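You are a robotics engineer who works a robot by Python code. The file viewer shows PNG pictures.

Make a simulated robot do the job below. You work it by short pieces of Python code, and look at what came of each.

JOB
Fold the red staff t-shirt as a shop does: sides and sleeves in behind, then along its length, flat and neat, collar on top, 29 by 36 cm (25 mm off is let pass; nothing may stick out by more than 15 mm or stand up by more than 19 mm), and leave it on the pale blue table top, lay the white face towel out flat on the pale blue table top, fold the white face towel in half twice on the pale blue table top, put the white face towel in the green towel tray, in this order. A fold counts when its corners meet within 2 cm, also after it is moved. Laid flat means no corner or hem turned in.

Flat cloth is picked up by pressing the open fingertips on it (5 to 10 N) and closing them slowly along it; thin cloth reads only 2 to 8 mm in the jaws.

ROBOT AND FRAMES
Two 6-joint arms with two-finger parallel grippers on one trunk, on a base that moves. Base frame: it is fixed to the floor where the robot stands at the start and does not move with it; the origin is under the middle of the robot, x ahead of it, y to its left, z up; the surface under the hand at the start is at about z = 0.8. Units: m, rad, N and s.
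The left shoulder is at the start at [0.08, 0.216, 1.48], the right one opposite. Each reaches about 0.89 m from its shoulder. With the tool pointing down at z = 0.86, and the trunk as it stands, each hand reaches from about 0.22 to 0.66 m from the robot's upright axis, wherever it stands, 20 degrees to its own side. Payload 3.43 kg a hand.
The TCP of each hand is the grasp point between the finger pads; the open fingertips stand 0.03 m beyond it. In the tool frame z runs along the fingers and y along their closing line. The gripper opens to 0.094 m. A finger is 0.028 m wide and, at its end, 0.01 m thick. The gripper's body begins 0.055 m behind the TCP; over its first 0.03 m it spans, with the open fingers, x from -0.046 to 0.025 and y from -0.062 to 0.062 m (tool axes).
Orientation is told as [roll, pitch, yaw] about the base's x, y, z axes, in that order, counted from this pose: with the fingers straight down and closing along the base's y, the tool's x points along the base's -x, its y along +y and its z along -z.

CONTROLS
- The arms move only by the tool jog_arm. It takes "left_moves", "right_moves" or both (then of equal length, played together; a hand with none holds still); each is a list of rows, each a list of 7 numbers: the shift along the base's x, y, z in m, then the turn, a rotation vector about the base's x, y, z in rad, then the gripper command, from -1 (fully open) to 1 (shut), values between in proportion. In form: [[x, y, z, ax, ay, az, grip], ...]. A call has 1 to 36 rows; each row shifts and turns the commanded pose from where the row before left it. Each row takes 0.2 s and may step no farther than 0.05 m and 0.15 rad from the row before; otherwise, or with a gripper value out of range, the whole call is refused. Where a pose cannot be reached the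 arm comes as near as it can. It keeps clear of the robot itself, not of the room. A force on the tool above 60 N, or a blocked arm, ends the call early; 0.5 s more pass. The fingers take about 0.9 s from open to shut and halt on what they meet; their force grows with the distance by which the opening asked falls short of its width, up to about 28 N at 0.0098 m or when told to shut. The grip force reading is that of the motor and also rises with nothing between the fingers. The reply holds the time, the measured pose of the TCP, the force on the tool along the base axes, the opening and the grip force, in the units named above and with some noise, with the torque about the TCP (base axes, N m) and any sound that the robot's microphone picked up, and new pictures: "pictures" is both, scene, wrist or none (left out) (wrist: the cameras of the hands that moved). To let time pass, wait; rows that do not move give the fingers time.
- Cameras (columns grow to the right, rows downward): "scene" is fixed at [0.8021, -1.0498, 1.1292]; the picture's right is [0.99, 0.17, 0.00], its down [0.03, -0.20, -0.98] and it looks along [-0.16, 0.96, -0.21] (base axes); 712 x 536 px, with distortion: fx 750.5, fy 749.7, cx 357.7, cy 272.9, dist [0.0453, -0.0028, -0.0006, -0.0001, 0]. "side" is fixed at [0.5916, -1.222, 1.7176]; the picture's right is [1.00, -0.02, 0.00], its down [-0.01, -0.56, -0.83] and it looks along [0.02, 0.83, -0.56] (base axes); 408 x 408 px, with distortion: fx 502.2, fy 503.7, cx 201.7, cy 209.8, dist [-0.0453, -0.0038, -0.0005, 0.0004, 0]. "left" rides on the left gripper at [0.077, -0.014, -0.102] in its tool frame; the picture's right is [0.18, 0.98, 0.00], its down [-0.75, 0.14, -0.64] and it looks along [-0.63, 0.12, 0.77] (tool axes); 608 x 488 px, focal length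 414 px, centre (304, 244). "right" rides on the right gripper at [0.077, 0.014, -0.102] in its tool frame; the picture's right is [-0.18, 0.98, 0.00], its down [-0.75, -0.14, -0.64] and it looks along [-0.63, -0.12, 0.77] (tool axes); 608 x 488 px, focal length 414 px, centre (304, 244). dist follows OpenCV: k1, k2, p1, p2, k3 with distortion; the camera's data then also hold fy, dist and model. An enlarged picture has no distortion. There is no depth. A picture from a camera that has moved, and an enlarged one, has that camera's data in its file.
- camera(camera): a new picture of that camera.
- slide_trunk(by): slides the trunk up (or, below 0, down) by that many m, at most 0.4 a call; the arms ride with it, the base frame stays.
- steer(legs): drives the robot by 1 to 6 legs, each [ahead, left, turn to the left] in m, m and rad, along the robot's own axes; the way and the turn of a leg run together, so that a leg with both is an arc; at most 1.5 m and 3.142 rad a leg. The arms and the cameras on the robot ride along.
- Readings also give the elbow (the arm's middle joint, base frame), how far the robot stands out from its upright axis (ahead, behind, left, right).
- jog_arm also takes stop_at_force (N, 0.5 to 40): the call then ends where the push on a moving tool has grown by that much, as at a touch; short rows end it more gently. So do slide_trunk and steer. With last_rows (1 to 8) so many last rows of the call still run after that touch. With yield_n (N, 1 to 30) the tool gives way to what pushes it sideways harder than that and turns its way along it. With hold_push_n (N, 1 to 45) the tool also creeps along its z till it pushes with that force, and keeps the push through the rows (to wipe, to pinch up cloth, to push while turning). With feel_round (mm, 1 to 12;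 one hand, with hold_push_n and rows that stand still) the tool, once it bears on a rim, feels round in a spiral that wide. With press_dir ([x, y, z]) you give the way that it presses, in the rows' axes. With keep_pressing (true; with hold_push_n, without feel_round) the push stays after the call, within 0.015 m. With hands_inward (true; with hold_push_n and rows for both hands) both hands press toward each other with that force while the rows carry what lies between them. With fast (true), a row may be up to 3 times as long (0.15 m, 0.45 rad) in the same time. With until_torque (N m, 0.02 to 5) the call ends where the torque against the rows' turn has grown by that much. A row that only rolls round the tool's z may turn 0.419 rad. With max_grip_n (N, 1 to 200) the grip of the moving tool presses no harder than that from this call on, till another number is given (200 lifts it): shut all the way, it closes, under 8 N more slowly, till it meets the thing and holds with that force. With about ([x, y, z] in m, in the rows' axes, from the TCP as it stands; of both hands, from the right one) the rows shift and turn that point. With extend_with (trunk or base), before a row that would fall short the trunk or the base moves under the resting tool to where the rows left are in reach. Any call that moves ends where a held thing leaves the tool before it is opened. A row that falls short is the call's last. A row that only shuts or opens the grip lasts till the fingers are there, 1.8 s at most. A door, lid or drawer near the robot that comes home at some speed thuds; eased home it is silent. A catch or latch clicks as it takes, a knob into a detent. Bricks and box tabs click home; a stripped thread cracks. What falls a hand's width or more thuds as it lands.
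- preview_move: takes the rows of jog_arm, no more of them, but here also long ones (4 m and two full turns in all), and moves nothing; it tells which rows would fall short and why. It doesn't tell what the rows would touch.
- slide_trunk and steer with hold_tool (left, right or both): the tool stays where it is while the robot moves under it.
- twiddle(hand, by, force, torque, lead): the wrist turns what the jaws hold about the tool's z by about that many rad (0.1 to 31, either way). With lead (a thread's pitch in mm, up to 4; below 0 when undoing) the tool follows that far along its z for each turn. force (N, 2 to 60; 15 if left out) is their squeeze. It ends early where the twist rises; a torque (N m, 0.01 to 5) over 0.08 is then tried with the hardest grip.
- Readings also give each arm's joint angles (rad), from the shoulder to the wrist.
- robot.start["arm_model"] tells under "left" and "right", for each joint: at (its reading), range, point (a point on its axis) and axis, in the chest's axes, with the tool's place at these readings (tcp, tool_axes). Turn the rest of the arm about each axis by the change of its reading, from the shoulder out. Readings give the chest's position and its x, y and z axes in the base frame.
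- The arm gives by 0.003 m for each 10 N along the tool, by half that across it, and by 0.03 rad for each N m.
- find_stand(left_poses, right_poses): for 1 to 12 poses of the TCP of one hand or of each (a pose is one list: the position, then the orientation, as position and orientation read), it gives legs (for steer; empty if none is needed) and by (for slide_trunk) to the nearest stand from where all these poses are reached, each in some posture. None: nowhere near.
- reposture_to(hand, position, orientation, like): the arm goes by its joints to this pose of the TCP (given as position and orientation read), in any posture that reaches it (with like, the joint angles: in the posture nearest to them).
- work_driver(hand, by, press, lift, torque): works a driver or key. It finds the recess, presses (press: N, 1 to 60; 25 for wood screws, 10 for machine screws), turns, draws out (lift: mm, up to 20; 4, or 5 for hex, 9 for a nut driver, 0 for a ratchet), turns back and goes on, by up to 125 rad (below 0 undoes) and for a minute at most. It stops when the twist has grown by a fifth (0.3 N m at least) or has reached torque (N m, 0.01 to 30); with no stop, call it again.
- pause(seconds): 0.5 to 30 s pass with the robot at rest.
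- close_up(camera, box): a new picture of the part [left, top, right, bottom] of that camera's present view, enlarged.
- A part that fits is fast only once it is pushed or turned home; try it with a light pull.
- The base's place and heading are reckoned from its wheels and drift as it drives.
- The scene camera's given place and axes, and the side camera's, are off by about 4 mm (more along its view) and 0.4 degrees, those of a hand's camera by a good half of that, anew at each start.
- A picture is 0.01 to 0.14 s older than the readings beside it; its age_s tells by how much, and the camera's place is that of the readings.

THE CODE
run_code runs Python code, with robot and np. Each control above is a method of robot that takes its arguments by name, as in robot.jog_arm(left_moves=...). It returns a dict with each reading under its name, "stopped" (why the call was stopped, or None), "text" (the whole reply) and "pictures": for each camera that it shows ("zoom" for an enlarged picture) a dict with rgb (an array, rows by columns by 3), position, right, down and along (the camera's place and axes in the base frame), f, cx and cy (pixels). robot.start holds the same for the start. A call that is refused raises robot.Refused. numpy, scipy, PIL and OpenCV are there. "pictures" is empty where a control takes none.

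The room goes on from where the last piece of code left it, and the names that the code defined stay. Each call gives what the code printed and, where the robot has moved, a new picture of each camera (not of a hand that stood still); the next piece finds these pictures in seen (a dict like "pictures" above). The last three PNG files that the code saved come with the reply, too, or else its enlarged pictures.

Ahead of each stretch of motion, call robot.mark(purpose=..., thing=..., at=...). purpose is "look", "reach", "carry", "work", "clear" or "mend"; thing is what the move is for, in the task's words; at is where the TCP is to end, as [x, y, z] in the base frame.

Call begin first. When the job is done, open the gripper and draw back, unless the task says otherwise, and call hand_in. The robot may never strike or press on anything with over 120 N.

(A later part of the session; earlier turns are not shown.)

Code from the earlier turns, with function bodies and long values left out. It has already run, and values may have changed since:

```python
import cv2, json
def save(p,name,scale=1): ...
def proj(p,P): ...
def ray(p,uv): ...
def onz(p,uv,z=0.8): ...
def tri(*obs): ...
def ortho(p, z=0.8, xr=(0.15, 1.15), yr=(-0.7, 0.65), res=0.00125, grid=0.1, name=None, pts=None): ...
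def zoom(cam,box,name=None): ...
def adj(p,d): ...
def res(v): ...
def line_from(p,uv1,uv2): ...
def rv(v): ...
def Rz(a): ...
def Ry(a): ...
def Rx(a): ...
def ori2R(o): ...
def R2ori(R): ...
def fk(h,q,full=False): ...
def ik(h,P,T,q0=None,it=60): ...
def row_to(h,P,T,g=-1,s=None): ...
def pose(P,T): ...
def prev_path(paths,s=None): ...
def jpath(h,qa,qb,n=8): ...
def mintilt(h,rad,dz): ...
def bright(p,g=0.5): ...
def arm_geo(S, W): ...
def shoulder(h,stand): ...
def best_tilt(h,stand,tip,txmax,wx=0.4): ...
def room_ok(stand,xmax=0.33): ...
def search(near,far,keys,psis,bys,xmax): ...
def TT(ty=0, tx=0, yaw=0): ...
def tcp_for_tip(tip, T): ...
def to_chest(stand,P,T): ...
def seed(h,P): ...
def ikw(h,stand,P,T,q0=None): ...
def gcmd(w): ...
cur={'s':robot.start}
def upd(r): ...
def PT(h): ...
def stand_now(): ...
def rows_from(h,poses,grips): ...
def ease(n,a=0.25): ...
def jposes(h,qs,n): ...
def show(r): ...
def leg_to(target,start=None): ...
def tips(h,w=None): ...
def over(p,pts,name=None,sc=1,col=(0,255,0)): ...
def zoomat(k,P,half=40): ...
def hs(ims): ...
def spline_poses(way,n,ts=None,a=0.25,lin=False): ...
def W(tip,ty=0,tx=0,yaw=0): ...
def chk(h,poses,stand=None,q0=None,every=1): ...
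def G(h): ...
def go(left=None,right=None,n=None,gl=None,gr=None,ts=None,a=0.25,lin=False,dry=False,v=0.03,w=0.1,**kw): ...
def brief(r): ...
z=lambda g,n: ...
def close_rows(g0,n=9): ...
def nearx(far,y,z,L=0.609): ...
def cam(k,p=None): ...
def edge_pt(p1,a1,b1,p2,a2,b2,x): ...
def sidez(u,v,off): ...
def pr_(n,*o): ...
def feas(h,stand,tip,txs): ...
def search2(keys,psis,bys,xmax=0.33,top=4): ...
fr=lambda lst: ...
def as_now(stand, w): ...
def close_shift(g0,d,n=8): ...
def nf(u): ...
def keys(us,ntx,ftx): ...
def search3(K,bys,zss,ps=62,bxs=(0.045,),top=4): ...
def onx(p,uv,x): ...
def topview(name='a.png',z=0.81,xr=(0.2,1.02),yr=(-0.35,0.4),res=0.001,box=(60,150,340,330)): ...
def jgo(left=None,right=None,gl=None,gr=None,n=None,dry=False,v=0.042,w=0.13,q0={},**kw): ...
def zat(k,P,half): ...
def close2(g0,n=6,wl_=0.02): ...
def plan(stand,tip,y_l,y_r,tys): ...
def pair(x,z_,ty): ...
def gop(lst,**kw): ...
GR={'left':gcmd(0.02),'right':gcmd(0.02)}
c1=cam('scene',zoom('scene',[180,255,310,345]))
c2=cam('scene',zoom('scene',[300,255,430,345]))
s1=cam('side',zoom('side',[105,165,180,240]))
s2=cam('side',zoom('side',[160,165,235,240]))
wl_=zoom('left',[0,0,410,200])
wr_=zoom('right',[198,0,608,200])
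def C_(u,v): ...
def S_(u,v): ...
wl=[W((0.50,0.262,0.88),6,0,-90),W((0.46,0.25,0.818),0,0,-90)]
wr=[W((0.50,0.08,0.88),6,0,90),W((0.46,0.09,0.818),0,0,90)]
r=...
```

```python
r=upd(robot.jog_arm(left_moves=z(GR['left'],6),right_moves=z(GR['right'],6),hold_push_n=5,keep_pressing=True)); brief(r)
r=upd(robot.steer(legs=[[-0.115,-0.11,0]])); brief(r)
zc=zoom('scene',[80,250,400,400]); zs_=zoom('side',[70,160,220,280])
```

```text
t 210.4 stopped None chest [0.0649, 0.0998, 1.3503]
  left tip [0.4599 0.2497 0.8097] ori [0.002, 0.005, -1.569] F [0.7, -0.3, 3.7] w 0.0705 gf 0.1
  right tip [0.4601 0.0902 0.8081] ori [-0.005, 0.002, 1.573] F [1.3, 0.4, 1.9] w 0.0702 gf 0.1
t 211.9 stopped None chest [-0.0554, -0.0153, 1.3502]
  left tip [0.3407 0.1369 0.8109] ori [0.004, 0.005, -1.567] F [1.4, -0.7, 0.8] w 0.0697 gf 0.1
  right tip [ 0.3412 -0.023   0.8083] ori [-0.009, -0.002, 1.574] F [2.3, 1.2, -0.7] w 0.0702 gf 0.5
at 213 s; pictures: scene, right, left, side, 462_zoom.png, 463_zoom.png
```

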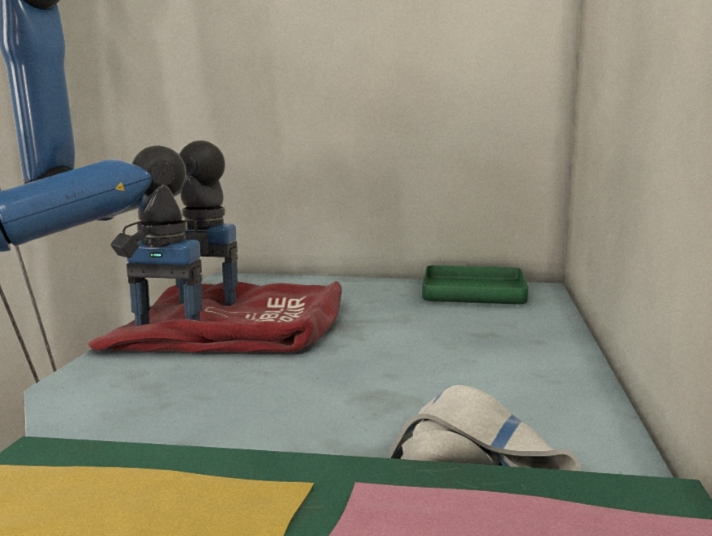

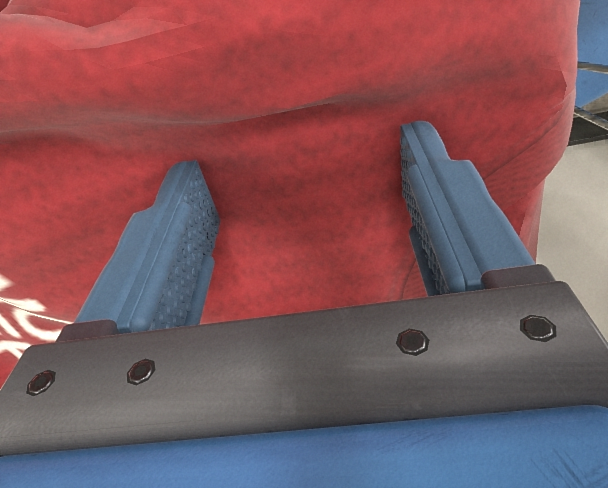

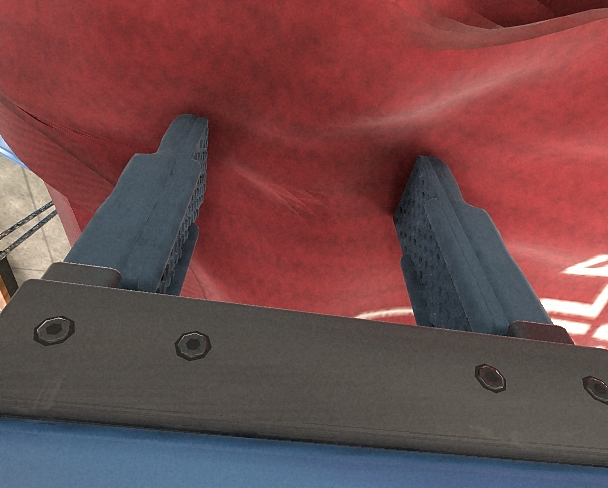

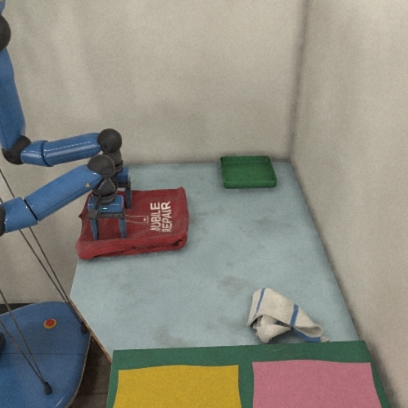

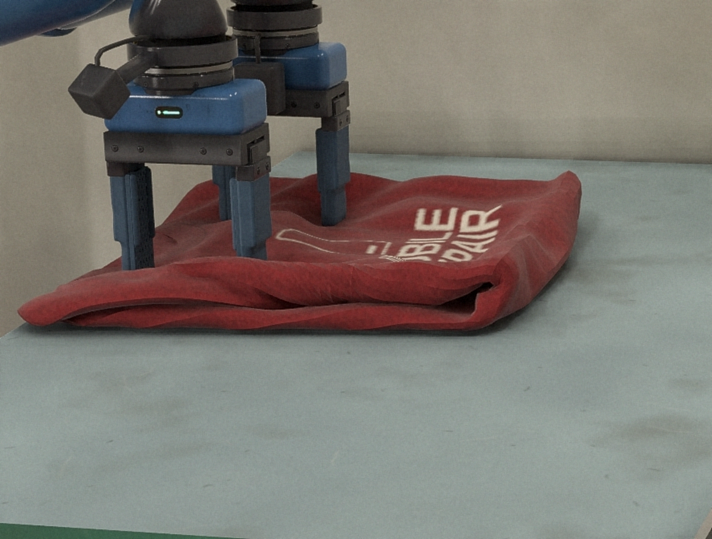

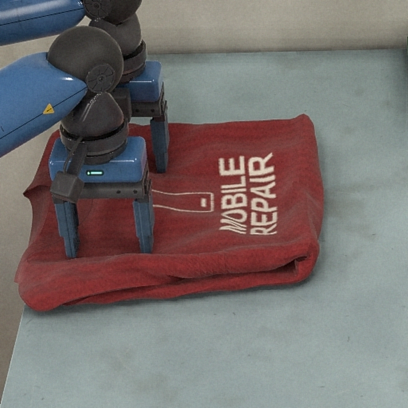

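```python
robot.mark(purpose='mend',thing='red staff t-shirt',at=[0.225,-0.025,0.805])
r=go([W((0.335,0.14,0.87),12,0,-90)],[W((0.335,-0.025,0.87),12,0,90)],n=4,gl=gcmd(0.09),gr=gcmd(0.09)); brief(r)
s=stand_now(); r=upd(robot.steer(legs=[leg_to((-0.26,0.05,0.0),s[:3])])); brief(r)
c1=cam('scene',zoom('scene',[60,270,220,390])); s1=cam('side',zoom('side',[55,180,145,270]))
save(hs([bright(c1,.7),cv2.resize(bright(s1,.7),None,fx=1.3,fy=1.3)]),'a.png')
```

```text
t 214.4 stopped None chest [-0.0513, -0.0116, 1.3503]
  left tip [0.3371 0.1421 0.8688] ori [0.204, 0.0, -1.569] F [1.0, 1.7, 0.6] w 0.0896 gf 0.0
  right tip [ 0.3371 -0.0231  0.8691] ori [-0.202, 0.005, 1.574] F [2.1, 1.1, -2.7] w 0.0902 gf 0.1
t 216.7 stopped None chest [-0.2584, 0.0509, 1.3503]
  left tip [0.1302 0.2056 0.8688] ori [0.206, 0.0, -1.567] F [1.2, 0.0, 1.0] w 0.0896 gf 0.0
  right tip [0.1306 0.0403 0.8694] ori [-0.204, 0.004, 1.576] F [0.7, -0.4, -2.0] w 0.0902 gf 0.1
at 217 s; pictures: scene, right, left, side, a.png
```

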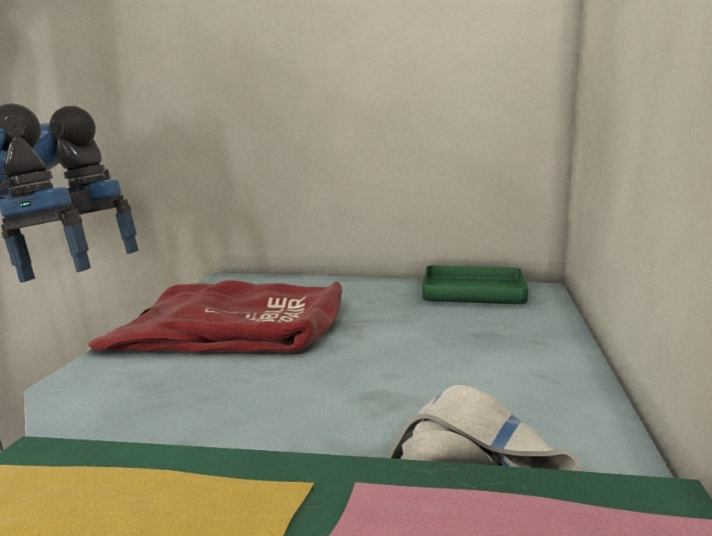

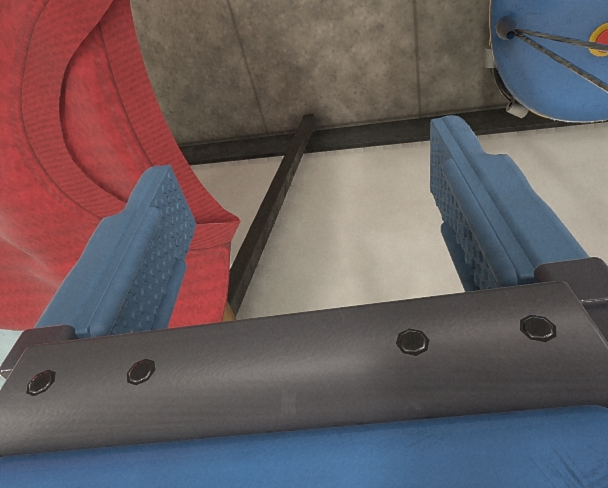

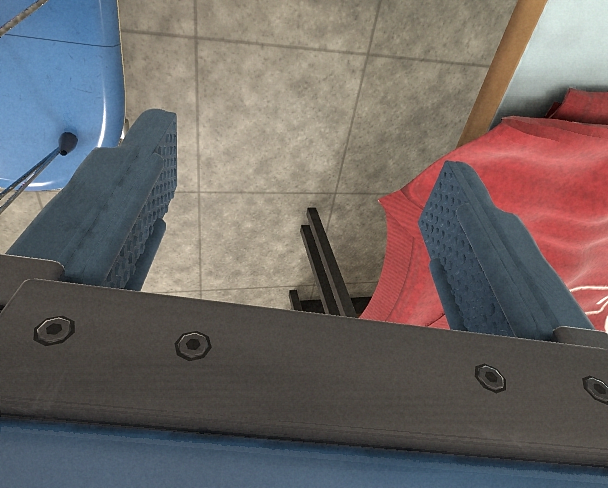

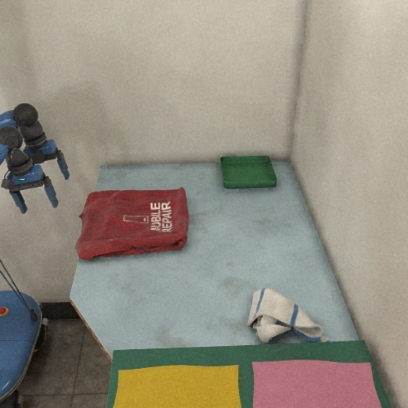

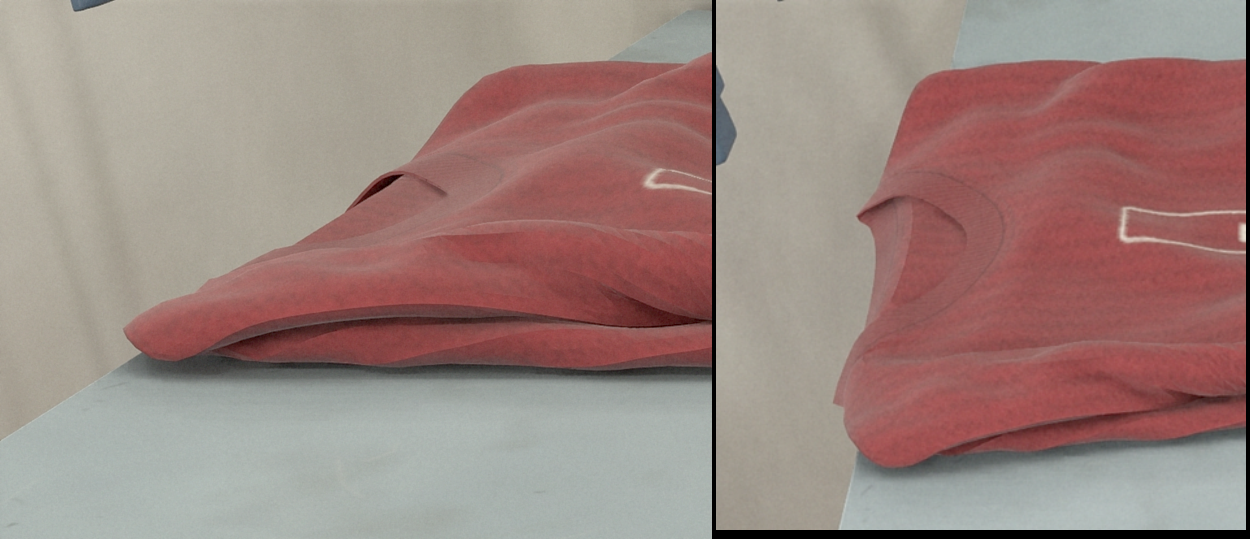

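```python
nl=pr_('neckL wrists',(seen['right'],(240,221)),(seen['left'],(378,201)))
print('side sees it at',proj(s1,nl),'expected',((858-716)/1.3,217/1.3))
u=((833-716)/1.3,403/1.3)
for z_ in [0.76,0.77,0.78]: print(onz(s1,u,z_).round(3), onz(s1,((858-716)/1.3,217/1.3),z_).round(3))
print('table edge',onz(seen['left'],(549,0),0.798).round(4),onz(seen['left'],(492,125),0.798).round(4))
print('L shoulder',onz(seen['left'],(503,117),0.815).round(3),'bottom corner',onz(seen['left'],(570,88),0.805).round(3))
def flat(x,y,z_,side,ty=80): 
    T=TT(ty,0,-90 if side=='left' else 90); return (np.array([x,y,z_])-0.03*T[:,2],T)
wl=[flat(0.15,0.16,0.83,'left',45),flat(0.19,0.138,0.795,'left')]; wr=[flat(0.15,0.0,0.83,'right',45),flat(0.19,-0.022,0.795,'right')]
go(wl,wr,dry=True,w=0.12)
```

```text
neckL wrists [0.2165 0.1322 0.7762] [1.9 2. ]
side sees it at [110.11469784 168.55579336] expected (109.23076923076923, 166.9230769230769)
[ 0.226 -0.011  0.76 ] [0.209 0.157 0.76 ]
[ 0.23  -0.024  0.77 ] [0.213 0.143 0.77 ]
[ 0.234 -0.036  0.78 ] [0.217 0.129 0.78 ]
table edge [0.2556 0.2666 0.798 ] [0.2591 0.2028 0.798 ]
L shoulder [0.249 0.214 0.815] bottom corner [0.29  0.231 0.805]
left err 0.0001 J1 -0.76..-0.25 elbow 1.50..2.24 roll -1.76..-0.06 wrist -1.80..-0.72 J7 -1.34..0.42
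right err 0.0001 J1 -0.83..-0.67 elbow 1.49..2.10 roll -1.72..-0.15 wrist -1.85..-0.79 J7 -0.96..0.40
n 13 every row is in reach
at 217 s; pictures: scene, side
```

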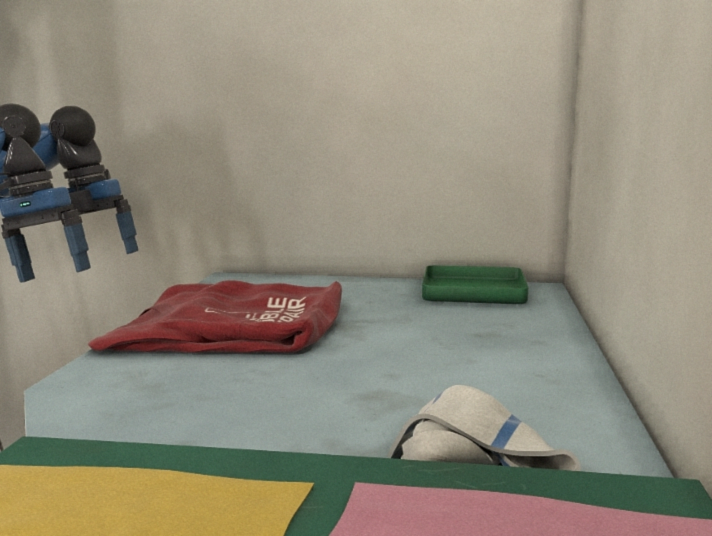

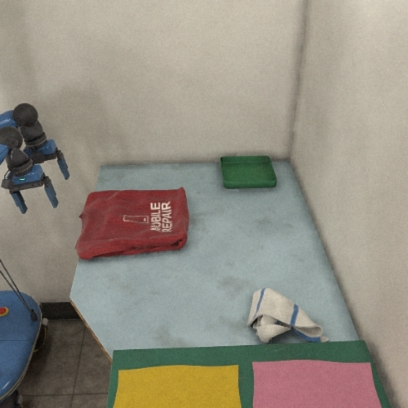

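```python
wl=[flat(0.15,0.17,0.835,'left',45),flat(0.19,0.138,0.802,'left'),flat(0.249,0.136,0.802,'left')]; wr=[flat(0.15,0.005,0.835,'right',45),flat(0.19,-0.026,0.802,'right'),flat(0.252,-0.028,0.802,'right')]
r=go(wl,wr,w=0.12,ts=[0,0.33,0.7,1],v=0.025); brief(r)
```

```text
t 219.6 stopped stopped in row 13 (left hand): the arm was blocked (forearm on something outside); the commanded pose is now the measured one chest [-0.2607, 0.0434, 1.3504]
  left tip [0.1658 0.148  0.8169] ori [1.141, 0.0, -1.562] F [-1.0, 1.3, -1.5] w 0.0896 gf 0.0
  right tip [ 0.1652 -0.0181  0.8151] ori [-1.141, -0.005, 1.574] F [0.0, -0.6, -3.1] w 0.0902 gf 0.1
at 220 s; hardest press of base, trunk or arm so far: 32 N; pictures: scene, right, left, side
```

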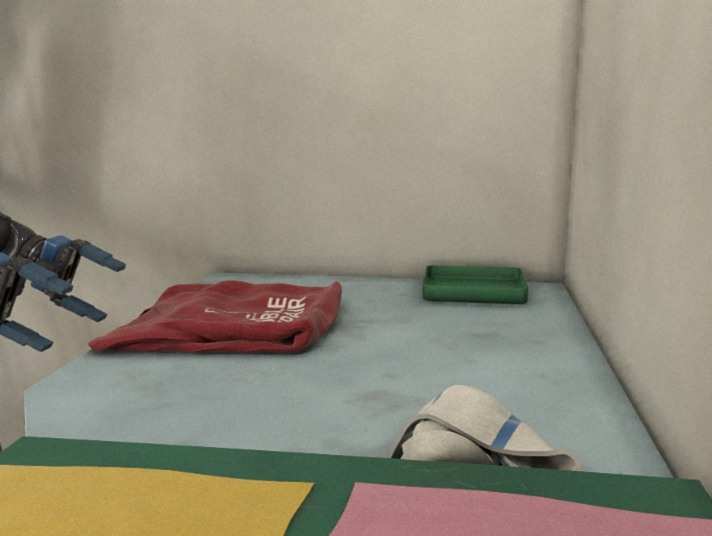

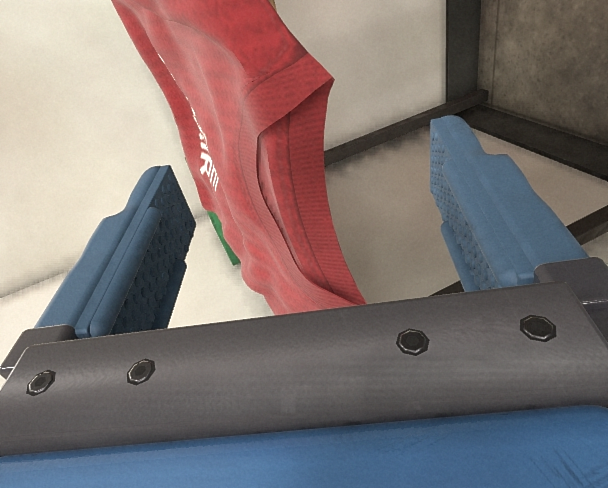

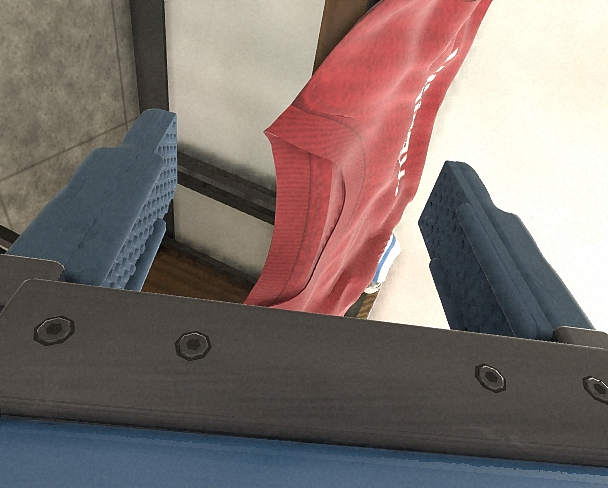

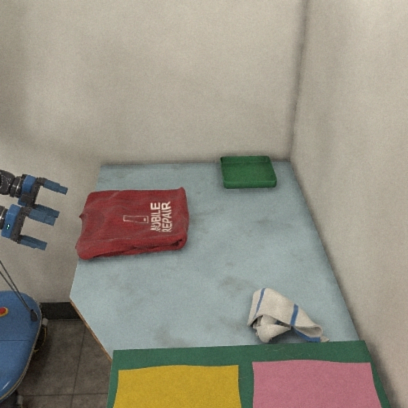

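```python
s=cur['s']; print(s['left_elbow'],s['right_elbow'],s['left_joint angles'],s['right_joint angles'],s['stands out'],s['robot x, y, heading'])
def elbows(h,poses,stand):
    q=np.array(cur['s'][h+'_joint angles']); out=[]
    for P,T in poses:
        q,e=ikw(h,stand,P,T,q); pts=fk(h,q,True)[2]; out.append(np.r_[Rz(stand[2])@pts[3]+[stand[0],stand[1],stand[3]],e])
    return np.array(out).round(3)
for stand in [stand_now(),(-0.30,-0.02,0,1.35),(-0.26,-0.02,0,1.35)]:
    print(stand)
    print(elbows('left',[flat(0.19,0.138,0.802,'left',68),flat(0.249,0.136,0.802,'left',68),flat(0.249,0.136,0.802,'left',78)],stand))
    print(elbows('right',[flat(0.19,-0.026,0.802,'right',68),flat(0.252,-0.028,0.802,'right',68),flat(0.252,-0.028,0.802,'right',78)],stand))
```

```text
[-0.276, 0.35, 1.01] [-0.248, -0.247, 1.003] [-0.721, -0.463, 0.0, 1.845, -1.131, -0.728, -0.204] [-0.852, -0.403, 0.0, 1.805, -1.143, -0.852, -0.159] [0.45, 0.41, 0.37, 0.37] [-0.2565, 0.0483, 0.007]
(-0.2607, 0.0434, np.float64(0.004199975304261379), 1.3504)
[[-0.263  0.323  1.001  0.   ]
 [-0.231  0.288  0.991  0.   ]
 [-0.226  0.287  0.99   0.   ]]
[[-0.245 -0.234  0.998  0.   ]
 [-0.218 -0.197  0.989  0.   ]
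 [-0.213 -0.195  0.989  0.   ]]
(-0.3, -0.02, 0, 1.35)
[[-0.316  0.224  1.     0.   ]
 [-0.265  0.206  0.989  0.   ]
 [-0.261  0.206  0.988  0.   ]]
[[-0.234 -0.251  0.986  0.   ]
 [-0.202 -0.221  0.987  0.   ]
 [-0.198 -0.216  0.987  0.   ]]
(-0.26, -0.02, 0, 1.35)
[[-0.305  0.243  1.011  0.   ]
 [-0.259  0.218  0.995  0.   ]
 [-0.255  0.218  0.994  0.   ]]
[[-0.207 -0.272  0.989  0.   ]
 [-0.185 -0.24   0.986  0.   ]
 [-0.18  -0.236  0.986  0.   ]]
at 220 s; hardest press of base, trunk or arm so far: 32 N; pictures: none, as the robot has not moved
```

```python
wl=[flat(0.205,0.140,0.807,'left',68),flat(0.249,0.136,0.802,'left',76)]; wr=[flat(0.207,-0.024,0.807,'right',68),flat(0.252,-0.028,0.802,'right',76)]
E=elbows('left',spline_poses([PT('left')]+wl,8),stand_now()); print(E[:,1])
r=go(wl,wr,n=8); brief(r); print(r['left_elbow'],r['stands out'])
```

```text
[0.339 0.331 0.323 0.314 0.306 0.298 0.291 0.287]
t 221.7 stopped None chest [-0.258, 0.0496, 1.3503]
  left tip [0.2504 0.1395 0.8002] ori [1.326, -0.009, -1.571] F [-0.4, 1.1, -2.0] w 0.0896 gf 0.1
  right tip [ 0.2536 -0.0239  0.8022] ori [-1.323, 0.003, 1.567] F [-1.6, -0.3, -2.7] w 0.0902 gf 0.0
[-0.225, 0.294, 0.99] [0.52, 0.41, 0.34, 0.36]
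at 222 s; hardest press of base, trunk or arm so far: 32 N; pictures: scene, right, left, side
```

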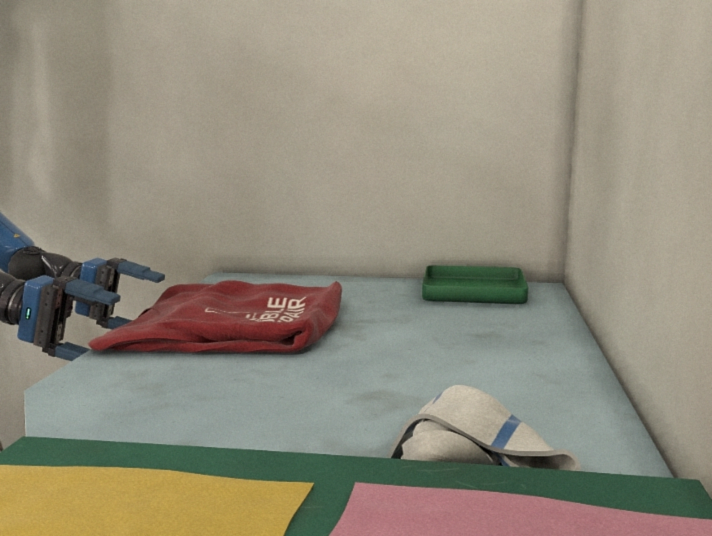

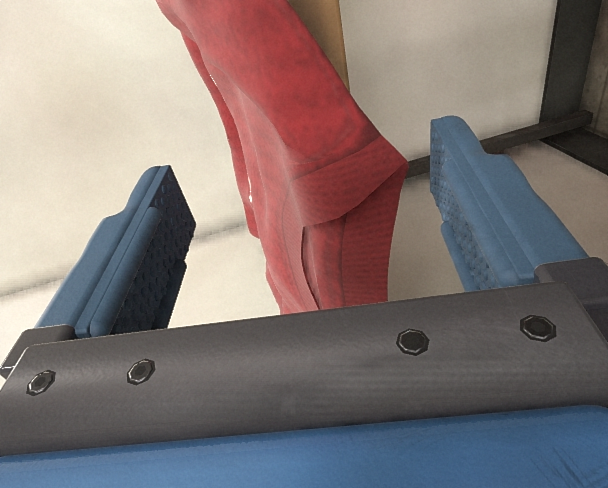

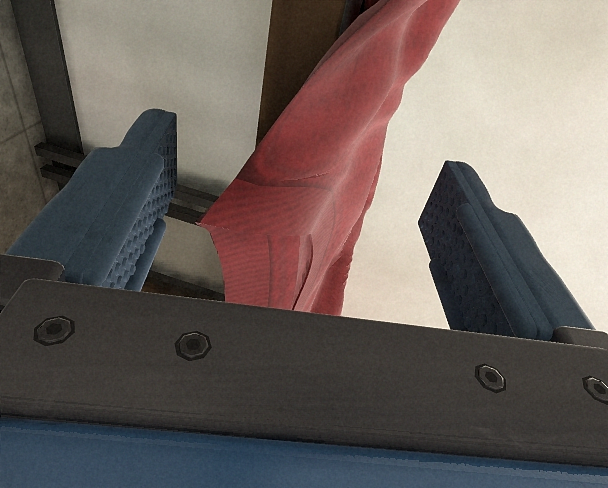

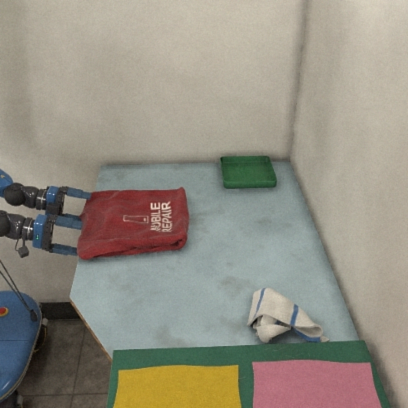

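```python
rows=[[0,0,0,0,0,0,gcmd(0.05)],[0,0,0.002,0,0,0,gcmd(0.022)],[0,0,0,0,0,0,1.0],[0,0,0,0,0,0,1.0]]
r=upd(robot.jog_arm(left_moves=rows,right_moves=rows)); GR={'left':1.0,'right':1.0}; brief(r)
def fp(x,z_,ty): return flat(x,0.1395,z_,'left',ty),flat(x,-0.024,z_,'right',ty)
def gof(lst,**kw):
    ps=[fp(*p) for p in lst]; return go([p[0] for p in ps],[p[1] for p in ps],**kw)
lst=[(0.262,0.85,60),(0.32,0.925,30),(0.41,0.965,6)]
gof(lst,dry=True,w=0.11,v=0.035)
r=gof(lst,w=0.11,v=0.035); brief(r)
zc=zoom('scene',[60,150,400,400])
```

```text
t 223.8 stopped None chest [-0.2582, 0.0497, 1.3503]
  left tip [0.2504 0.1394 0.8021] ori [1.325, -0.007, -1.572] F [-0.3, 0.5, -2.3] w 0.0065 gf 27.7
  right tip [ 0.2538 -0.0239  0.8044] ori [-1.334, 0.002, 1.567] F [-0.7, -0.2, -0.8] w 0.0046 gf 28.1
left err 0.0001 J1 -0.56..-0.22 elbow 1.23..1.97 roll -1.57..-0.02 wrist -1.88..-0.53 J7 -1.36..0.16
right err 0.0001 J1 -0.61..-0.24 elbow 1.22..1.96 roll -1.56..-0.03 wrist -1.87..-0.59 J7 -1.33..0.15
n 20 every row is in reach
t 228.3 stopped None chest [-0.2577, 0.0497, 1.3503]
  left tip [0.4101 0.1396 0.9653] ori [0.106, 0.002, -1.574] F [0.5, -0.1, -0.4] w 0.0065 gf 28.9
  right tip [ 0.4106 -0.024   0.9651] ori [-0.098, -0.002, 1.574] F [-0.9, -0.2, -3.0] w 0.0046 gf 28.1
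at 228 s; hardest press of base, trunk or arm so far: 32 N; pictures: scene, right, left, side, 483_zoom.png
```

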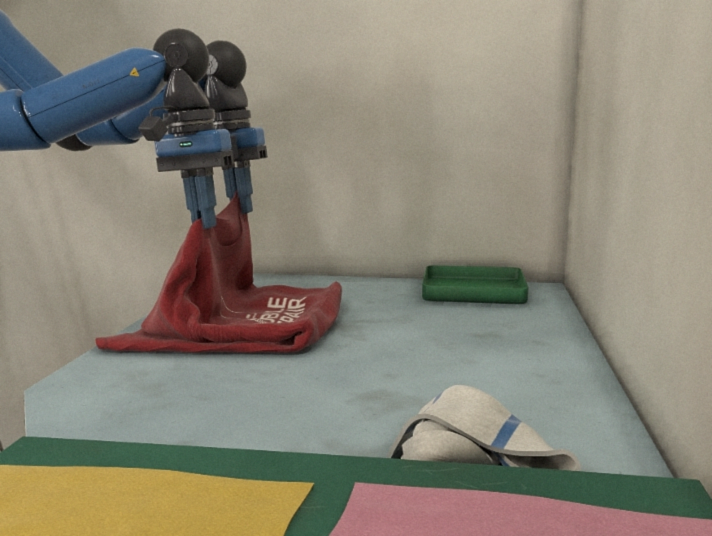

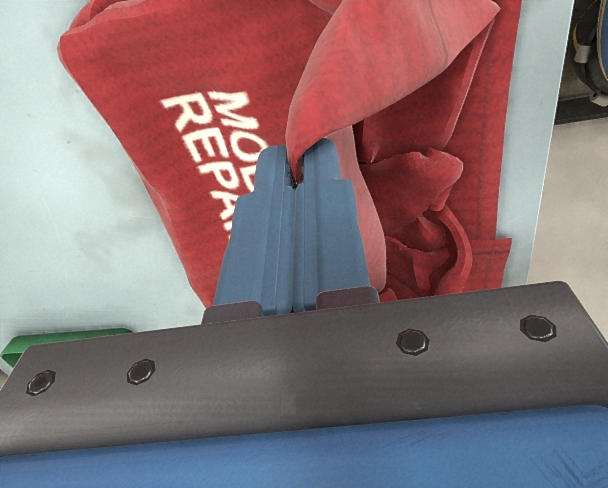

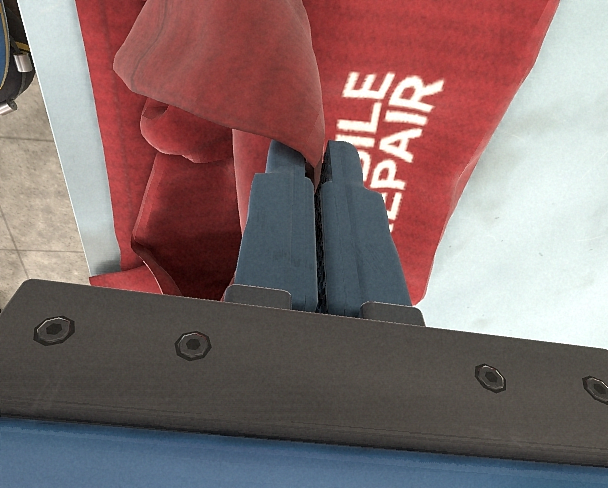

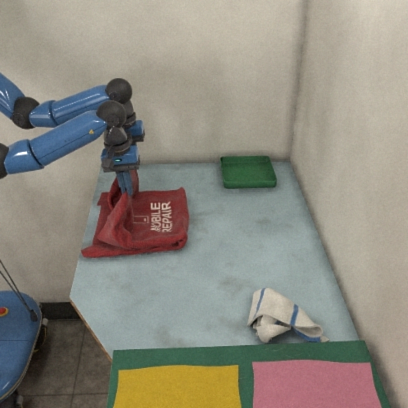

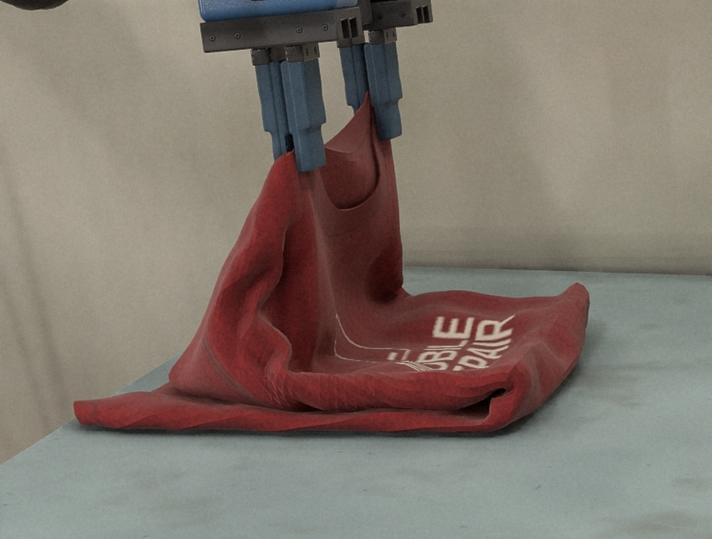

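```python
robot.mark(purpose='mend',thing='red staff t-shirt',at=[0.91,-0.024,0.845])
r=gof([(0.45,1.06,20)],v=0.03); brief(r)
s=stand_now(); r=upd(robot.steer(legs=[leg_to((0.075,0.05,0.0),s[:3])])); brief(r)
r=gof([(0.845,1.015,28)],v=0.025); brief(r)
zc=zoom('scene',[60,120,620,400])
```

```text
t 229.8 stopped None chest [-0.2577, 0.0497, 1.3502]
  left tip [0.4507 0.1398 1.0596] ori [0.344, 0.003, -1.569] F [-0.3, -0.8, -2.4] w 0.0065 gf 27.9
  right tip [ 0.4495 -0.024   1.059 ] ori [-0.347, 0.005, 1.569] F [-0.3, 0.4, -1.8] w 0.0046 gf 28.2
t 234.4 stopped None chest [0.0744, 0.0497, 1.3503]
  left tip [0.7832 0.1372 1.0604] ori [0.344, 0.003, -1.571] F [1.5, 0.7, -0.2] w 0.0065 gf 28.1
  right tip [ 0.7813 -0.0266  1.0597] ori [-0.347, 0.005, 1.566] F [1.7, 1.9, -2.9] w 0.0046 gf 28.7
t 236.3 stopped None chest [0.0757, 0.0496, 1.3503]
  left tip [0.8456 0.1398 1.0142] ori [0.487, 0.002, -1.571] F [-0.4, 0.7, 1.0] w 0.0065 gf 27.8
  right tip [ 0.8458 -0.0239  1.0141] ori [-0.487, -0.005, 1.571] F [0.3, 0.1, -1.5] w 0.0043 gf 28.0
at 237 s; hardest press of base, trunk or arm so far: 32 N; pictures: scene, right, left, side, 490_zoom.png
```

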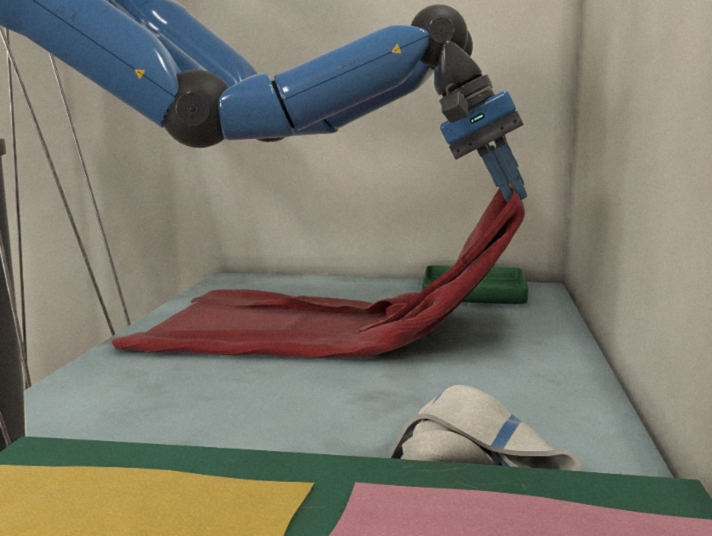

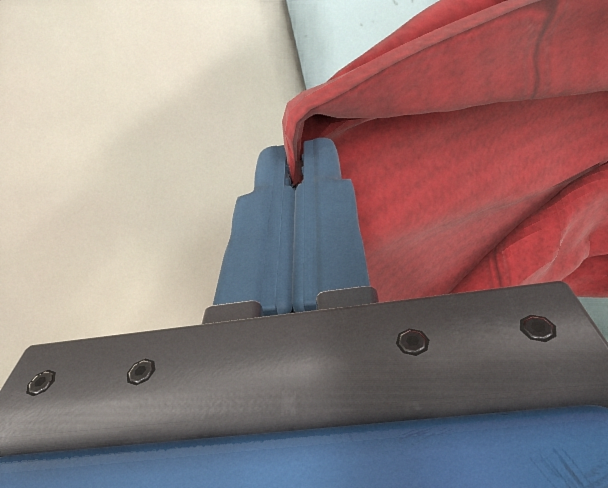

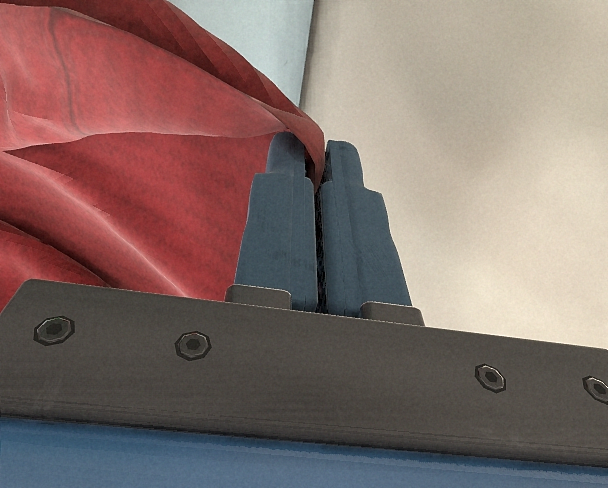

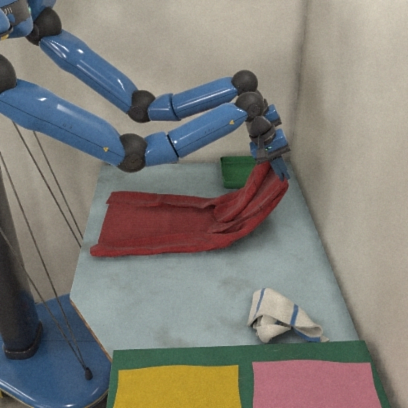

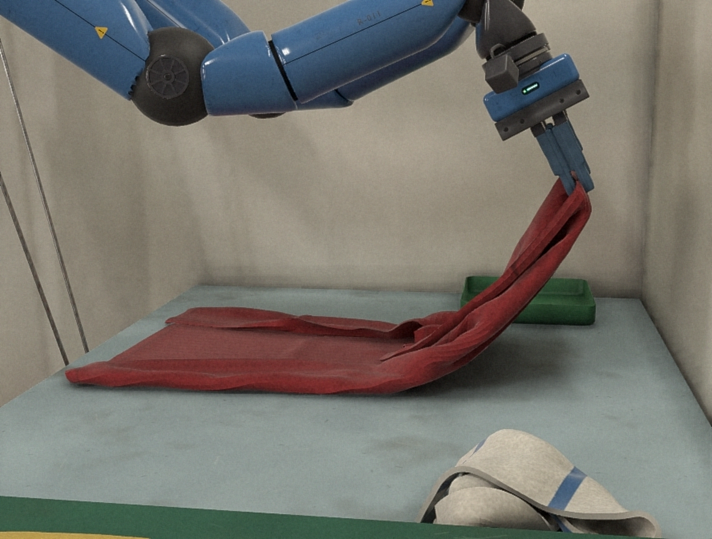

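```python
r=upd(robot.slide_trunk(by=-0.13)); brief(r)
r=gof([(0.895,0.86,22),(0.925,0.815,22)],v=0.018); brief(r)
if r:
    robot.mark(purpose='clear',thing='red staff t-shirt',at=[0.85,-0.024,0.93])
    r=upd(robot.jog_arm(left_moves=z(gcmd(0.018),2),right_moves=z(gcmd(0.018),2))); GR={'left':gcmd(0.018),'right':gcmd(0.018)}
    r=gof([(0.94,0.835,24),(0.925,0.875,22),(0.86,0.91,18)],v=0.022); brief(r)
    zc=zoom('scene',[80,230,620,400]); zs_=zoom('side',[180,150,320,290])
```

```text
t 238.8 stopped None chest [0.0751, 0.0495, 1.2208]
  left tip [0.8453 0.1399 0.8857] ori [0.489, 0.002, -1.571] F [0.3, -1.5, 0.0] w 0.0065 gf 28.5
  right tip [ 0.8458 -0.024   0.885 ] ori [-0.489, -0.005, 1.571] F [0.2, 2.0, -2.6] w 0.0043 gf 27.8
n 8 left hand would fall short: row 5, 6, 7, 8 (row 5: the arm is stretched; short by 0.009 m and 0.0 rad; no clear posture reaches the last pose from here; it does with the base 0.1 m ahead and 0.0 to the left; with extend_with the robot looks for a place from which the rows are in reach)
right hand would fall short: row 5, 6, 7, 8 (row 5: the arm is stretched; short by 0.012 m and 0.0 rad; no clear posture reaches the last pose from here; it does with the base 0.1 m ahead and 0.0 to the left; with extend_with the robot looks for a place from which the rows are in reach)
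not moved
at 239 s; hardest press of base, trunk or arm so far: 32 N; pictures: scene, right, left, side
```

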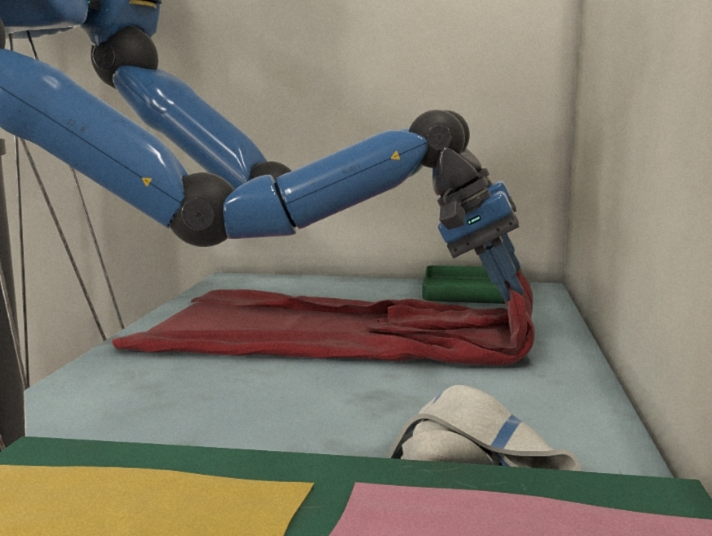

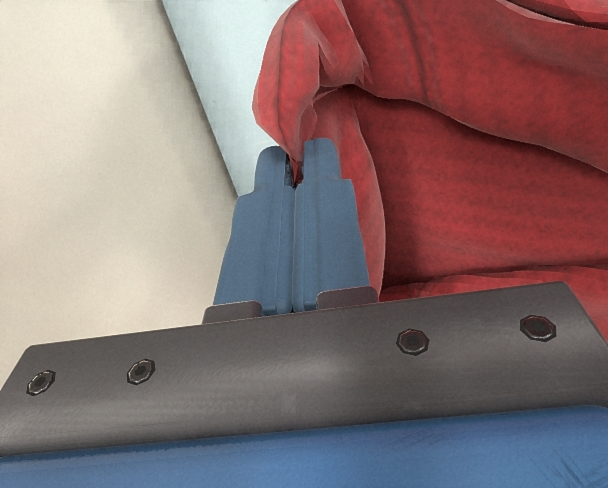

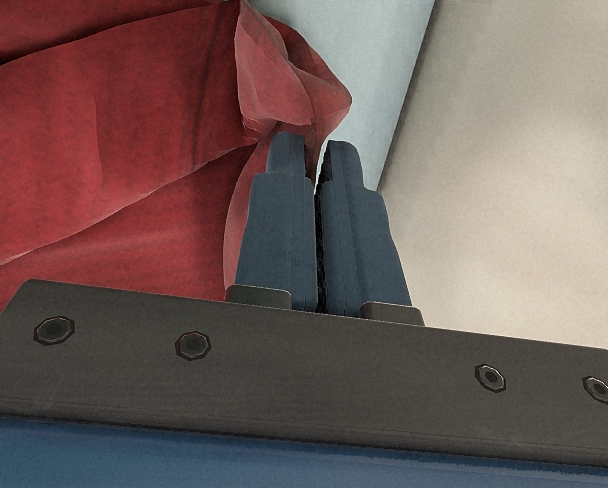

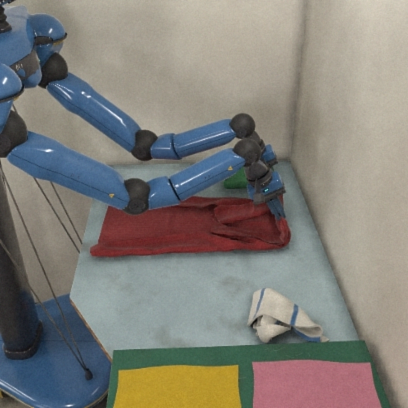

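```python
robot.mark(purpose='mend',thing='red staff t-shirt',at=[0.915,-0.024,0.845])
r=upd(robot.steer(legs=[[0.035,0,0]])); brief(r)
r=gof([(0.908,0.855,28),(0.93,0.817,30)],v=0.018); brief(r)
if r:
    robot.mark(purpose='clear',thing='red staff t-shirt',at=[0.85,-0.024,0.93])
    r=upd(robot.jog_arm(left_moves=z(gcmd(0.018),2),right_moves=z(gcmd(0.018),2))); GR={'left':gcmd(0.018),'right':gcmd(0.018)}
    r=gof([(0.942,0.838,32),(0.925,0.88,26),(0.84,0.92,16)],v=0.022); brief(r)
    zc=zoom('scene',[80,230,620,400]); zs_=zoom('side',[180,150,320,290])
```

```text
t 240.4 stopped None chest [0.1109, 0.0495, 1.2207]
  left tip [0.8807 0.1401 0.8851] ori [0.487, 0.002, -1.571] F [-0.9, -0.5, -0.6] w 0.0065 gf 27.7
  right tip [ 0.8813 -0.0239  0.884 ] ori [-0.487, -0.005, 1.571] F [0.4, 0.2, -2.2] w 0.0043 gf 27.8
t 243.2 stopped None chest [0.1103, 0.0495, 1.2208]
  left tip [0.9305 0.1391 0.817 ] ori [0.525, -0.003, -1.571] F [0.1, -0.6, 1.7] w 0.0065 gf 28.4
  right tip [ 0.9305 -0.0238  0.8174] ori [-0.522, -0.003, 1.571] F [-0.5, 0.5, -1.4] w 0.0046 gf 28.1
t 248.4 stopped None chest [0.1106, 0.0496, 1.2208]
  left tip [0.84   0.1397 0.9201] ori [0.278, -0.002, -1.571] F [1.0, 0.0, 0.1] w 0.0175 gf 0.1
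  right tip [ 0.8399 -0.0238  0.9197] ori [-0.286, 0.004, 1.574] F [2.0, -0.2, -2.6] w 0.0175 gf 0.1
at 249 s; hardest press of base, trunk or arm so far: 32 N; pictures: scene, right, left, side, 501_zoom.png, 502_zoom.png
```

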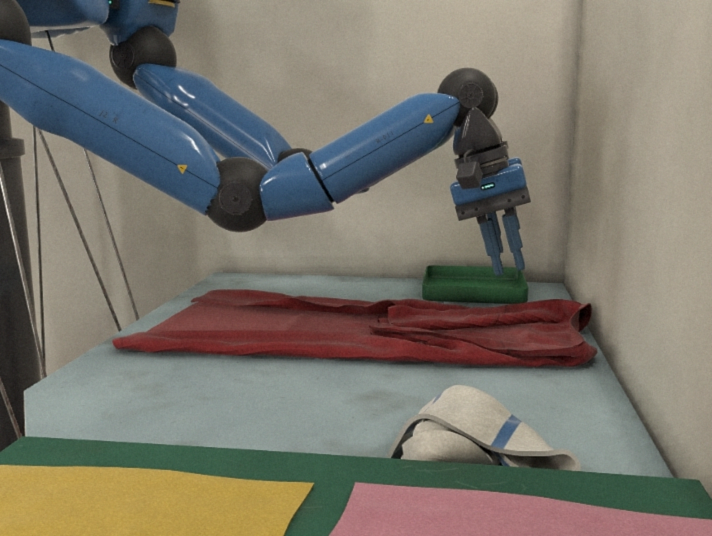

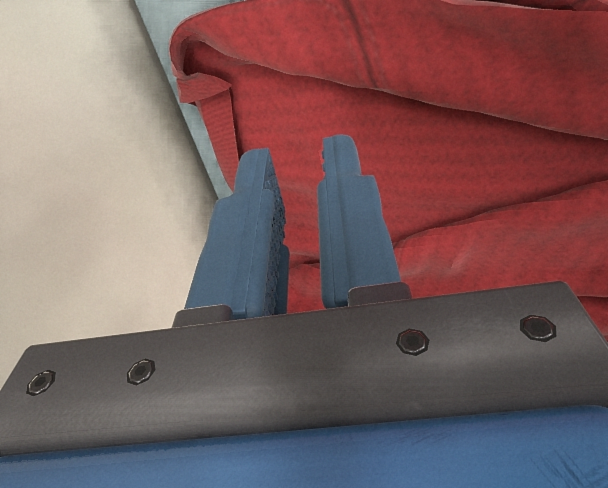

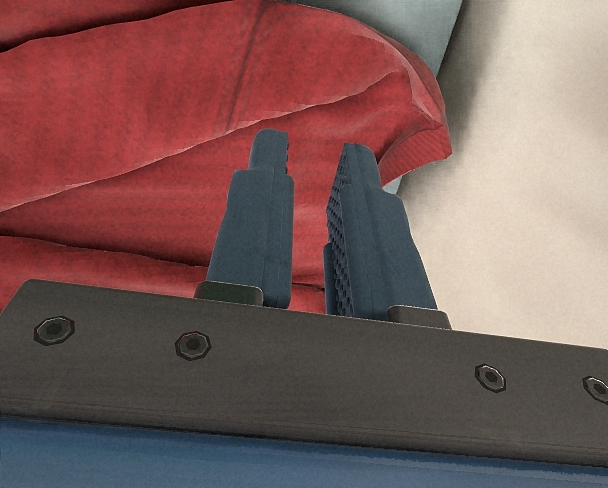

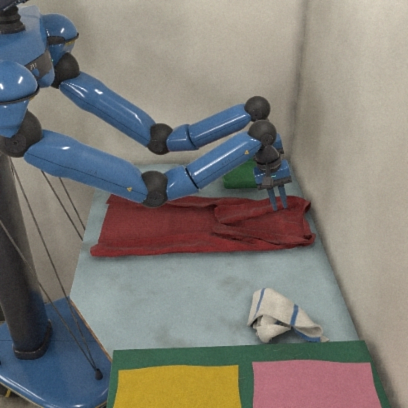

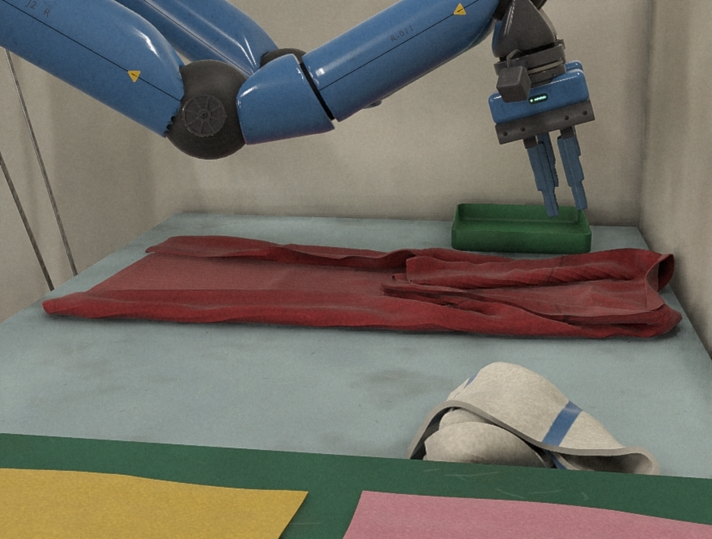

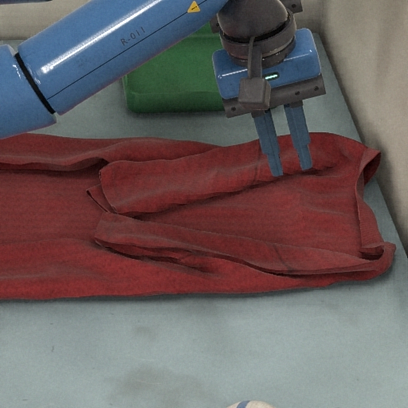

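```python
V7={k:dict(v) for k,v in seen.items()}
s1=cam('side',zoom('side',[85,175,175,265])); s2=cam('side',zoom('side',[160,175,250,265])); s3=cam('side',zoom('side',[235,175,325,265]))
save(hs([bright(s1,.7),bright(s2,.7),bright(s3,.7)]),'a.png',1.4)
c1=cam('scene',zoom('scene',[100,265,290,385])); c2=cam('scene',zoom('scene',[270,265,460,385])); c3=cam('scene',zoom('scene',[420,265,610,385]))
save(np.vstack([hs([bright(c1,.7)[60:480],bright(c2,.7)[60:480]]),hs([bright(c3,.7)[60:480],bright(c3,.7)[60:480]*0])]),'b.png')
topview('c.png',z=0.808,yr=(-0.25,0.35),res=0.0009)
```

```text
at 249 s; hardest press of base, trunk or arm so far: 32 N; pictures: a.png, b.png, c.png
```

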